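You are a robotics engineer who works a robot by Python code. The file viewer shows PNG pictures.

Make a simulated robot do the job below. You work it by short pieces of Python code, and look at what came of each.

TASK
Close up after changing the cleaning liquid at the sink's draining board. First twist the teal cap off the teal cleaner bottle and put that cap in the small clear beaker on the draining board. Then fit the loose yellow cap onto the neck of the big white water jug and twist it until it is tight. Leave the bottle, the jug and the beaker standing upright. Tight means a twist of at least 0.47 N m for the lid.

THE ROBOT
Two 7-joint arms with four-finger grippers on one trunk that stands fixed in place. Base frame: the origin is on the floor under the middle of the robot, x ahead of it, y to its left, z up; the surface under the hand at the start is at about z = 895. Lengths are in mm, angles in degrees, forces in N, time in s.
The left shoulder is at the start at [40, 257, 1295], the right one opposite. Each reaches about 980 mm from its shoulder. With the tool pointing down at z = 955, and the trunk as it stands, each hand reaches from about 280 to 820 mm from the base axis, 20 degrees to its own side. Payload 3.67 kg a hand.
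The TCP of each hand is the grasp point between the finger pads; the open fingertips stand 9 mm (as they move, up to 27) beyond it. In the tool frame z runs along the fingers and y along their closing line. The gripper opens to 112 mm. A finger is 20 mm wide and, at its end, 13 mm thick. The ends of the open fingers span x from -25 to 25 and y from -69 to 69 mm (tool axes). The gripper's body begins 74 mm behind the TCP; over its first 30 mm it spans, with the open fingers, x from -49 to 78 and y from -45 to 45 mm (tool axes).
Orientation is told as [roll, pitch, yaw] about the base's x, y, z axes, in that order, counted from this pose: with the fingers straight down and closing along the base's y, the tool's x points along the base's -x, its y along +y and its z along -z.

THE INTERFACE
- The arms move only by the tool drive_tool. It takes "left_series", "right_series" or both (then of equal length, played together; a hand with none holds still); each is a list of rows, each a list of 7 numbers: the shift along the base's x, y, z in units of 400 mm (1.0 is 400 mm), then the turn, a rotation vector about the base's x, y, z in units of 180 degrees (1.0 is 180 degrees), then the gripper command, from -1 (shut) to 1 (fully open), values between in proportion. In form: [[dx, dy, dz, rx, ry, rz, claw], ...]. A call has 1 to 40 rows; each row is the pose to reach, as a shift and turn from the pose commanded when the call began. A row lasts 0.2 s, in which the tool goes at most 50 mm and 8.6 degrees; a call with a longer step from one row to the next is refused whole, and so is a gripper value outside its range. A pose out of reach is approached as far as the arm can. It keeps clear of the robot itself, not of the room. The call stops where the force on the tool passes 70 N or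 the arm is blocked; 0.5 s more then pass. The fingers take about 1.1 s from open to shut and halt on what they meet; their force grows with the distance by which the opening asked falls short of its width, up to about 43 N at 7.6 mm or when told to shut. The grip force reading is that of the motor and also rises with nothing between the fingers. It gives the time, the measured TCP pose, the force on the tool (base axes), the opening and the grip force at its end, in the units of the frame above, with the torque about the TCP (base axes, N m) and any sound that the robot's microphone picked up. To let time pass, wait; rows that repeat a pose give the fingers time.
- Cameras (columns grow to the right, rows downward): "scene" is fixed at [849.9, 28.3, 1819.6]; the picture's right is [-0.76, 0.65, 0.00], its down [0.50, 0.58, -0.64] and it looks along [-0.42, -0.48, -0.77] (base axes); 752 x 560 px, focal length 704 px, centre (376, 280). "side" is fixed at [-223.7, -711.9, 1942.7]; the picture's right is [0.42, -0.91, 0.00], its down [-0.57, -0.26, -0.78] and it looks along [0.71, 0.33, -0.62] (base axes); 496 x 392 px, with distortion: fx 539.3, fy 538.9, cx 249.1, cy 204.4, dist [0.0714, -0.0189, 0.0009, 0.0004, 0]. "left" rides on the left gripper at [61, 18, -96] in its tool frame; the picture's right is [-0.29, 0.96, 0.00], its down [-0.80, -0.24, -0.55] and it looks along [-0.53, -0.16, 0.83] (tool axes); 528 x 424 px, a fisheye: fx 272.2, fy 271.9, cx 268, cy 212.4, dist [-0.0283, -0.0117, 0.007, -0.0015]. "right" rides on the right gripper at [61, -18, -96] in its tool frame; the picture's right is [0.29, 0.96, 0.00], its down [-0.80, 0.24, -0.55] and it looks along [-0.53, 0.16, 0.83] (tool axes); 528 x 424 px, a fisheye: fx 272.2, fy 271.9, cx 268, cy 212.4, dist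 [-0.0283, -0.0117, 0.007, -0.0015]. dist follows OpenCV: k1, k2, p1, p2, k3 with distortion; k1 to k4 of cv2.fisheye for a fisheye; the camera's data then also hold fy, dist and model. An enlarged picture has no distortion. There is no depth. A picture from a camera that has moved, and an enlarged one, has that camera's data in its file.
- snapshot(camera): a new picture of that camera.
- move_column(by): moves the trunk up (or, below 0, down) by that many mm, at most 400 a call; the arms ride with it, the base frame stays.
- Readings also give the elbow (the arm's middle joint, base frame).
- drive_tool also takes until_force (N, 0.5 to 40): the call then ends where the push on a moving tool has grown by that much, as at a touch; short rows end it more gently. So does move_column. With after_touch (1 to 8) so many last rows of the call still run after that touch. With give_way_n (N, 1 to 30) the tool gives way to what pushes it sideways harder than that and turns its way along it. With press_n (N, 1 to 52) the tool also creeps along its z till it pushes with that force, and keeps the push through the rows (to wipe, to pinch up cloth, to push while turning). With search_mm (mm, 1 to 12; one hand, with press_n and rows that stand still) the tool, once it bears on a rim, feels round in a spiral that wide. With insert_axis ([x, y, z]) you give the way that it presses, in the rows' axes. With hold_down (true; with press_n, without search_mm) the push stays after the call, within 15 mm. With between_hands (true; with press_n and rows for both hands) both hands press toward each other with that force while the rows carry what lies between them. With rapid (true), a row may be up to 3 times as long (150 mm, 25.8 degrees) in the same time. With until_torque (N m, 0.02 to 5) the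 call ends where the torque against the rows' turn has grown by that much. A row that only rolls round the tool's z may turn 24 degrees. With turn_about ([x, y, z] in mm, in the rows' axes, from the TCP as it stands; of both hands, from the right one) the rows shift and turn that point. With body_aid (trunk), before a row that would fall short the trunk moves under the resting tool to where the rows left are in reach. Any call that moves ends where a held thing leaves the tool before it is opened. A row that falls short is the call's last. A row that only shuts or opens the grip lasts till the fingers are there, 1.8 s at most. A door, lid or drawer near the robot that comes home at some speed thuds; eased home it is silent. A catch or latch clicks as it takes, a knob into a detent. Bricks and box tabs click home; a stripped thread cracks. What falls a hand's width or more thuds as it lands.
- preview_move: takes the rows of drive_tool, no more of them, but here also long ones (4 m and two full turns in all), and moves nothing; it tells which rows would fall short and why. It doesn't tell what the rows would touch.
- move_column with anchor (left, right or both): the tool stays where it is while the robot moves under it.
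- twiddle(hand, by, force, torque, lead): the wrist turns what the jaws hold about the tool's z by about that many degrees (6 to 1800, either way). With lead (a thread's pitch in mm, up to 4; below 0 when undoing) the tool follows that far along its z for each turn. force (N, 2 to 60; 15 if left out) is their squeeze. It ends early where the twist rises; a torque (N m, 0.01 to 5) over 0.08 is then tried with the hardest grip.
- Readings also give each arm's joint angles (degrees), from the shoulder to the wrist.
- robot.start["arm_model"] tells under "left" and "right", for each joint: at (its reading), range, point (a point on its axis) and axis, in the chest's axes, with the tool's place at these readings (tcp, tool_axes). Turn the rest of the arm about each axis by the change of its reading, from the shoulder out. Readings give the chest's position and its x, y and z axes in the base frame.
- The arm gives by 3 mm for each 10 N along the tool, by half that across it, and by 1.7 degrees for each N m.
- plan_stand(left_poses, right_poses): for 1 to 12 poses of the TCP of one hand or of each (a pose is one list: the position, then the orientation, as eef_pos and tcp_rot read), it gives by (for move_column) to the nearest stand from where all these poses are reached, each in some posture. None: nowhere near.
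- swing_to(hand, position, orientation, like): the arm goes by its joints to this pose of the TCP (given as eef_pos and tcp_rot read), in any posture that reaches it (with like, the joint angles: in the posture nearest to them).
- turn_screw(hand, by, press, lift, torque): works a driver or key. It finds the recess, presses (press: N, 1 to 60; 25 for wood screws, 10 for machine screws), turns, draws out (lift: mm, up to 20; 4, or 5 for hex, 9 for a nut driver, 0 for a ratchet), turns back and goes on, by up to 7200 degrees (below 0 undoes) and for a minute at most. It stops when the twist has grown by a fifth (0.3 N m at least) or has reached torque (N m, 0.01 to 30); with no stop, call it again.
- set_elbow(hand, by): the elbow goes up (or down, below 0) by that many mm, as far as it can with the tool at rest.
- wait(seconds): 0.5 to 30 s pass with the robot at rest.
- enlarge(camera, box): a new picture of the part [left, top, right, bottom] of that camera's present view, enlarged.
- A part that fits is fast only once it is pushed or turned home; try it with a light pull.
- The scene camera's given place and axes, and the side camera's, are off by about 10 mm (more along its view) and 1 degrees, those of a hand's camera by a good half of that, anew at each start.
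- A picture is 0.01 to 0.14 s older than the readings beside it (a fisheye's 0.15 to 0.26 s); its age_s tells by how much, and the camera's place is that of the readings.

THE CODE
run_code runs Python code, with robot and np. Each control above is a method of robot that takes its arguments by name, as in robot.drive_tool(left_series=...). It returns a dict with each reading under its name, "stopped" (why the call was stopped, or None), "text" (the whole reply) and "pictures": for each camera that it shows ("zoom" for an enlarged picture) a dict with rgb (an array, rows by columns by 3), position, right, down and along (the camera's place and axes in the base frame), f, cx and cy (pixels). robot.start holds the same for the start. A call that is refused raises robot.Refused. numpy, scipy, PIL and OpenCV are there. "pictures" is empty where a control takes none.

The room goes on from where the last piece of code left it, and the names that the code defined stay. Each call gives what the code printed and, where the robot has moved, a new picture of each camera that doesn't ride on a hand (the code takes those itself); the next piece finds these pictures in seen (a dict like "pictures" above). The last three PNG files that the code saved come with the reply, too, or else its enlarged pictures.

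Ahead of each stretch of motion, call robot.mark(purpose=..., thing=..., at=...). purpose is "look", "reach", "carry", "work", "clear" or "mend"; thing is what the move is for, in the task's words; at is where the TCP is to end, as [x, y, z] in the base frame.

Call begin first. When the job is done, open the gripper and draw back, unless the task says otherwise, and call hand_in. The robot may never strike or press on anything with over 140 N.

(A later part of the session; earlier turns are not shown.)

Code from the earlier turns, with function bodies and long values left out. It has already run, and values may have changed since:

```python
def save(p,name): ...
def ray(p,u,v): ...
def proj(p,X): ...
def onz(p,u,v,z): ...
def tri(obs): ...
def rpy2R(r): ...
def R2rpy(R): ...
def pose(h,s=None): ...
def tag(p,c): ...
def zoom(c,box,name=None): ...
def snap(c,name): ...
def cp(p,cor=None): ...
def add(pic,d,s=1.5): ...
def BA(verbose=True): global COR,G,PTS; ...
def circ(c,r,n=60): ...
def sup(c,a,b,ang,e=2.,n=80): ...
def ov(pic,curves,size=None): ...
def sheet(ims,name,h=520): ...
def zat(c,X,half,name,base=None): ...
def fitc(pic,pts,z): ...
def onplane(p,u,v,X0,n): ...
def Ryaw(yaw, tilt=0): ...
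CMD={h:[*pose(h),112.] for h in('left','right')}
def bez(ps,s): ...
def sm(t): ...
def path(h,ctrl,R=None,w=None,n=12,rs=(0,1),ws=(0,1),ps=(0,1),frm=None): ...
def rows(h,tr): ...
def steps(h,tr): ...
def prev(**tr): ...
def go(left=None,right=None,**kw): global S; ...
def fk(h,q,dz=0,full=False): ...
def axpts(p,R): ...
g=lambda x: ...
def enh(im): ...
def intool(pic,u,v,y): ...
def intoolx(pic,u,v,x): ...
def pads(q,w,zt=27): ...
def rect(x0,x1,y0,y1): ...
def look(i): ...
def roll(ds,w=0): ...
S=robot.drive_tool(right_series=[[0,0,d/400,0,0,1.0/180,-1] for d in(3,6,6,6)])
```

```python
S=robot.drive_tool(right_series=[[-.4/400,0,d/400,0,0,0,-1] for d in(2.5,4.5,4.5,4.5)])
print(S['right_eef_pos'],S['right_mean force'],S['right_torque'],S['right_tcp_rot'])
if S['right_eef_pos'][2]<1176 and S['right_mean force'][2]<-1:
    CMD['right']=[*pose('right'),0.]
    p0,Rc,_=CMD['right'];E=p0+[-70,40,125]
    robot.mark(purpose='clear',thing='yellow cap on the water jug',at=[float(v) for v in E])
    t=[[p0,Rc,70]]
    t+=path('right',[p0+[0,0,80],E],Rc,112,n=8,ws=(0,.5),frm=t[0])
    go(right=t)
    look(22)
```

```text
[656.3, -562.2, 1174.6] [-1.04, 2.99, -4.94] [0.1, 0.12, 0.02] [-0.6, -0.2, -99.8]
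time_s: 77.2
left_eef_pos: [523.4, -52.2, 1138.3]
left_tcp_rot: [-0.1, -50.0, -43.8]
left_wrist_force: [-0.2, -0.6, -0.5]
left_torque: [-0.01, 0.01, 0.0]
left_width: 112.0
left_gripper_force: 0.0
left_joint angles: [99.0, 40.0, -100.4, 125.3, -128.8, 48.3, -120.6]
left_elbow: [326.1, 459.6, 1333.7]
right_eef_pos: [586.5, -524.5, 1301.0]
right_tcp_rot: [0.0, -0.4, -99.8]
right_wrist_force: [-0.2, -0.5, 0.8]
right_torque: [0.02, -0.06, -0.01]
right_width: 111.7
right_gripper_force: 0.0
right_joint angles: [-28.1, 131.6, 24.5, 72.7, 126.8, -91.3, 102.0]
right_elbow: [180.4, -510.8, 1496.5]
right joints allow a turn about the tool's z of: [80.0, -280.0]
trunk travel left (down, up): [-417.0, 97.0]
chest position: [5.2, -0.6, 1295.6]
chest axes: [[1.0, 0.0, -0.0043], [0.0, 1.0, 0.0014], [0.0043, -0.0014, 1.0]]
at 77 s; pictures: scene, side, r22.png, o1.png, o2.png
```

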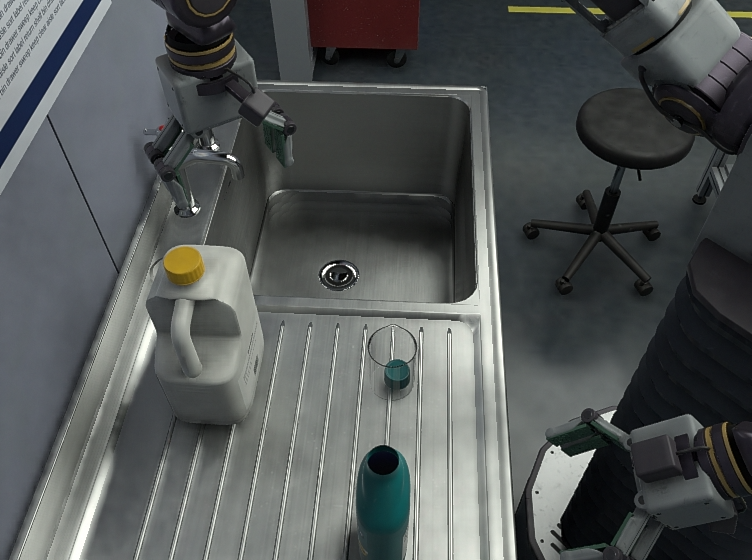

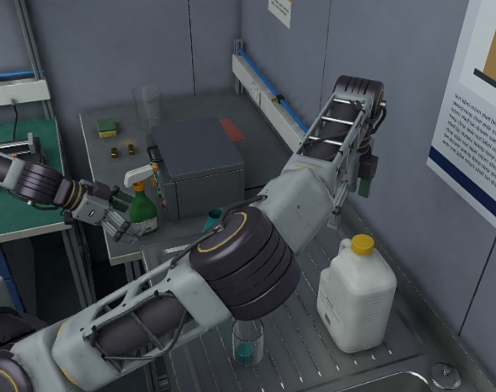

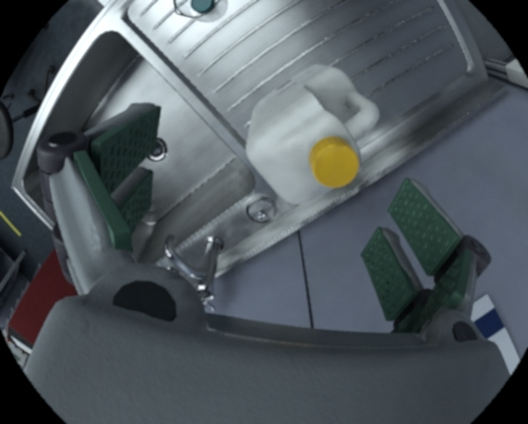

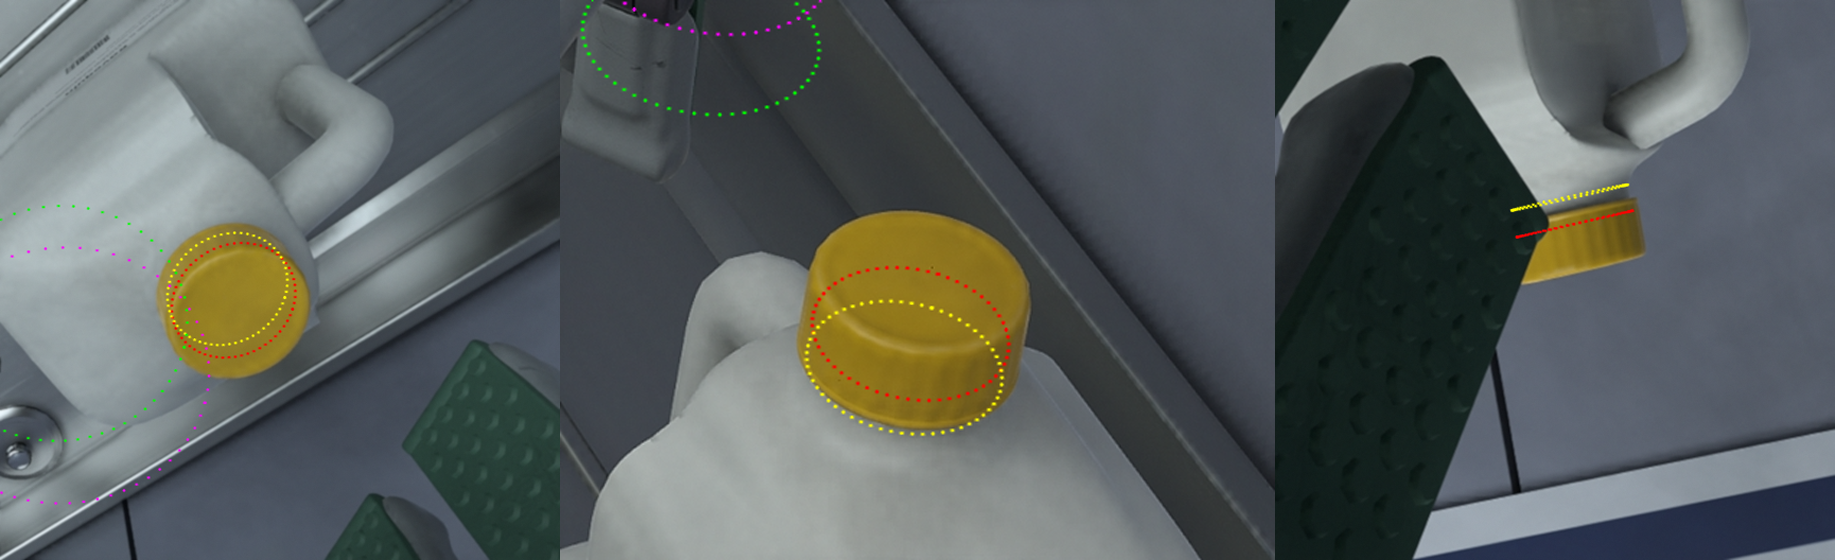

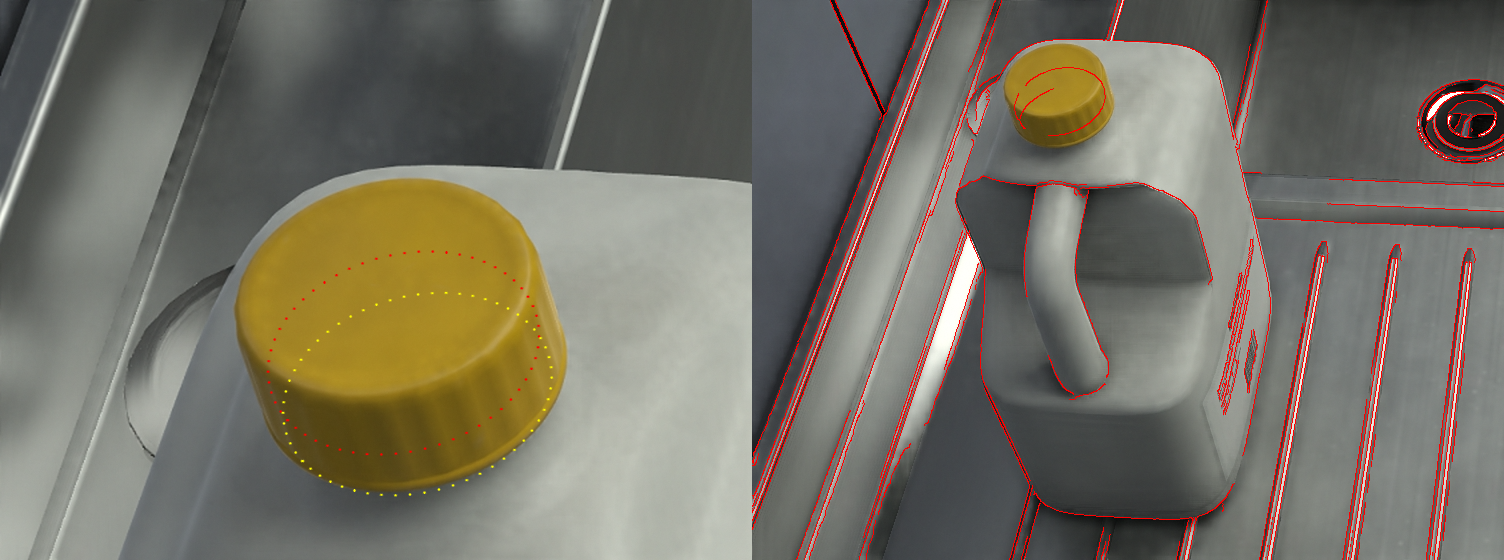

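Request:
hand_in()

```text
Handed in.
```

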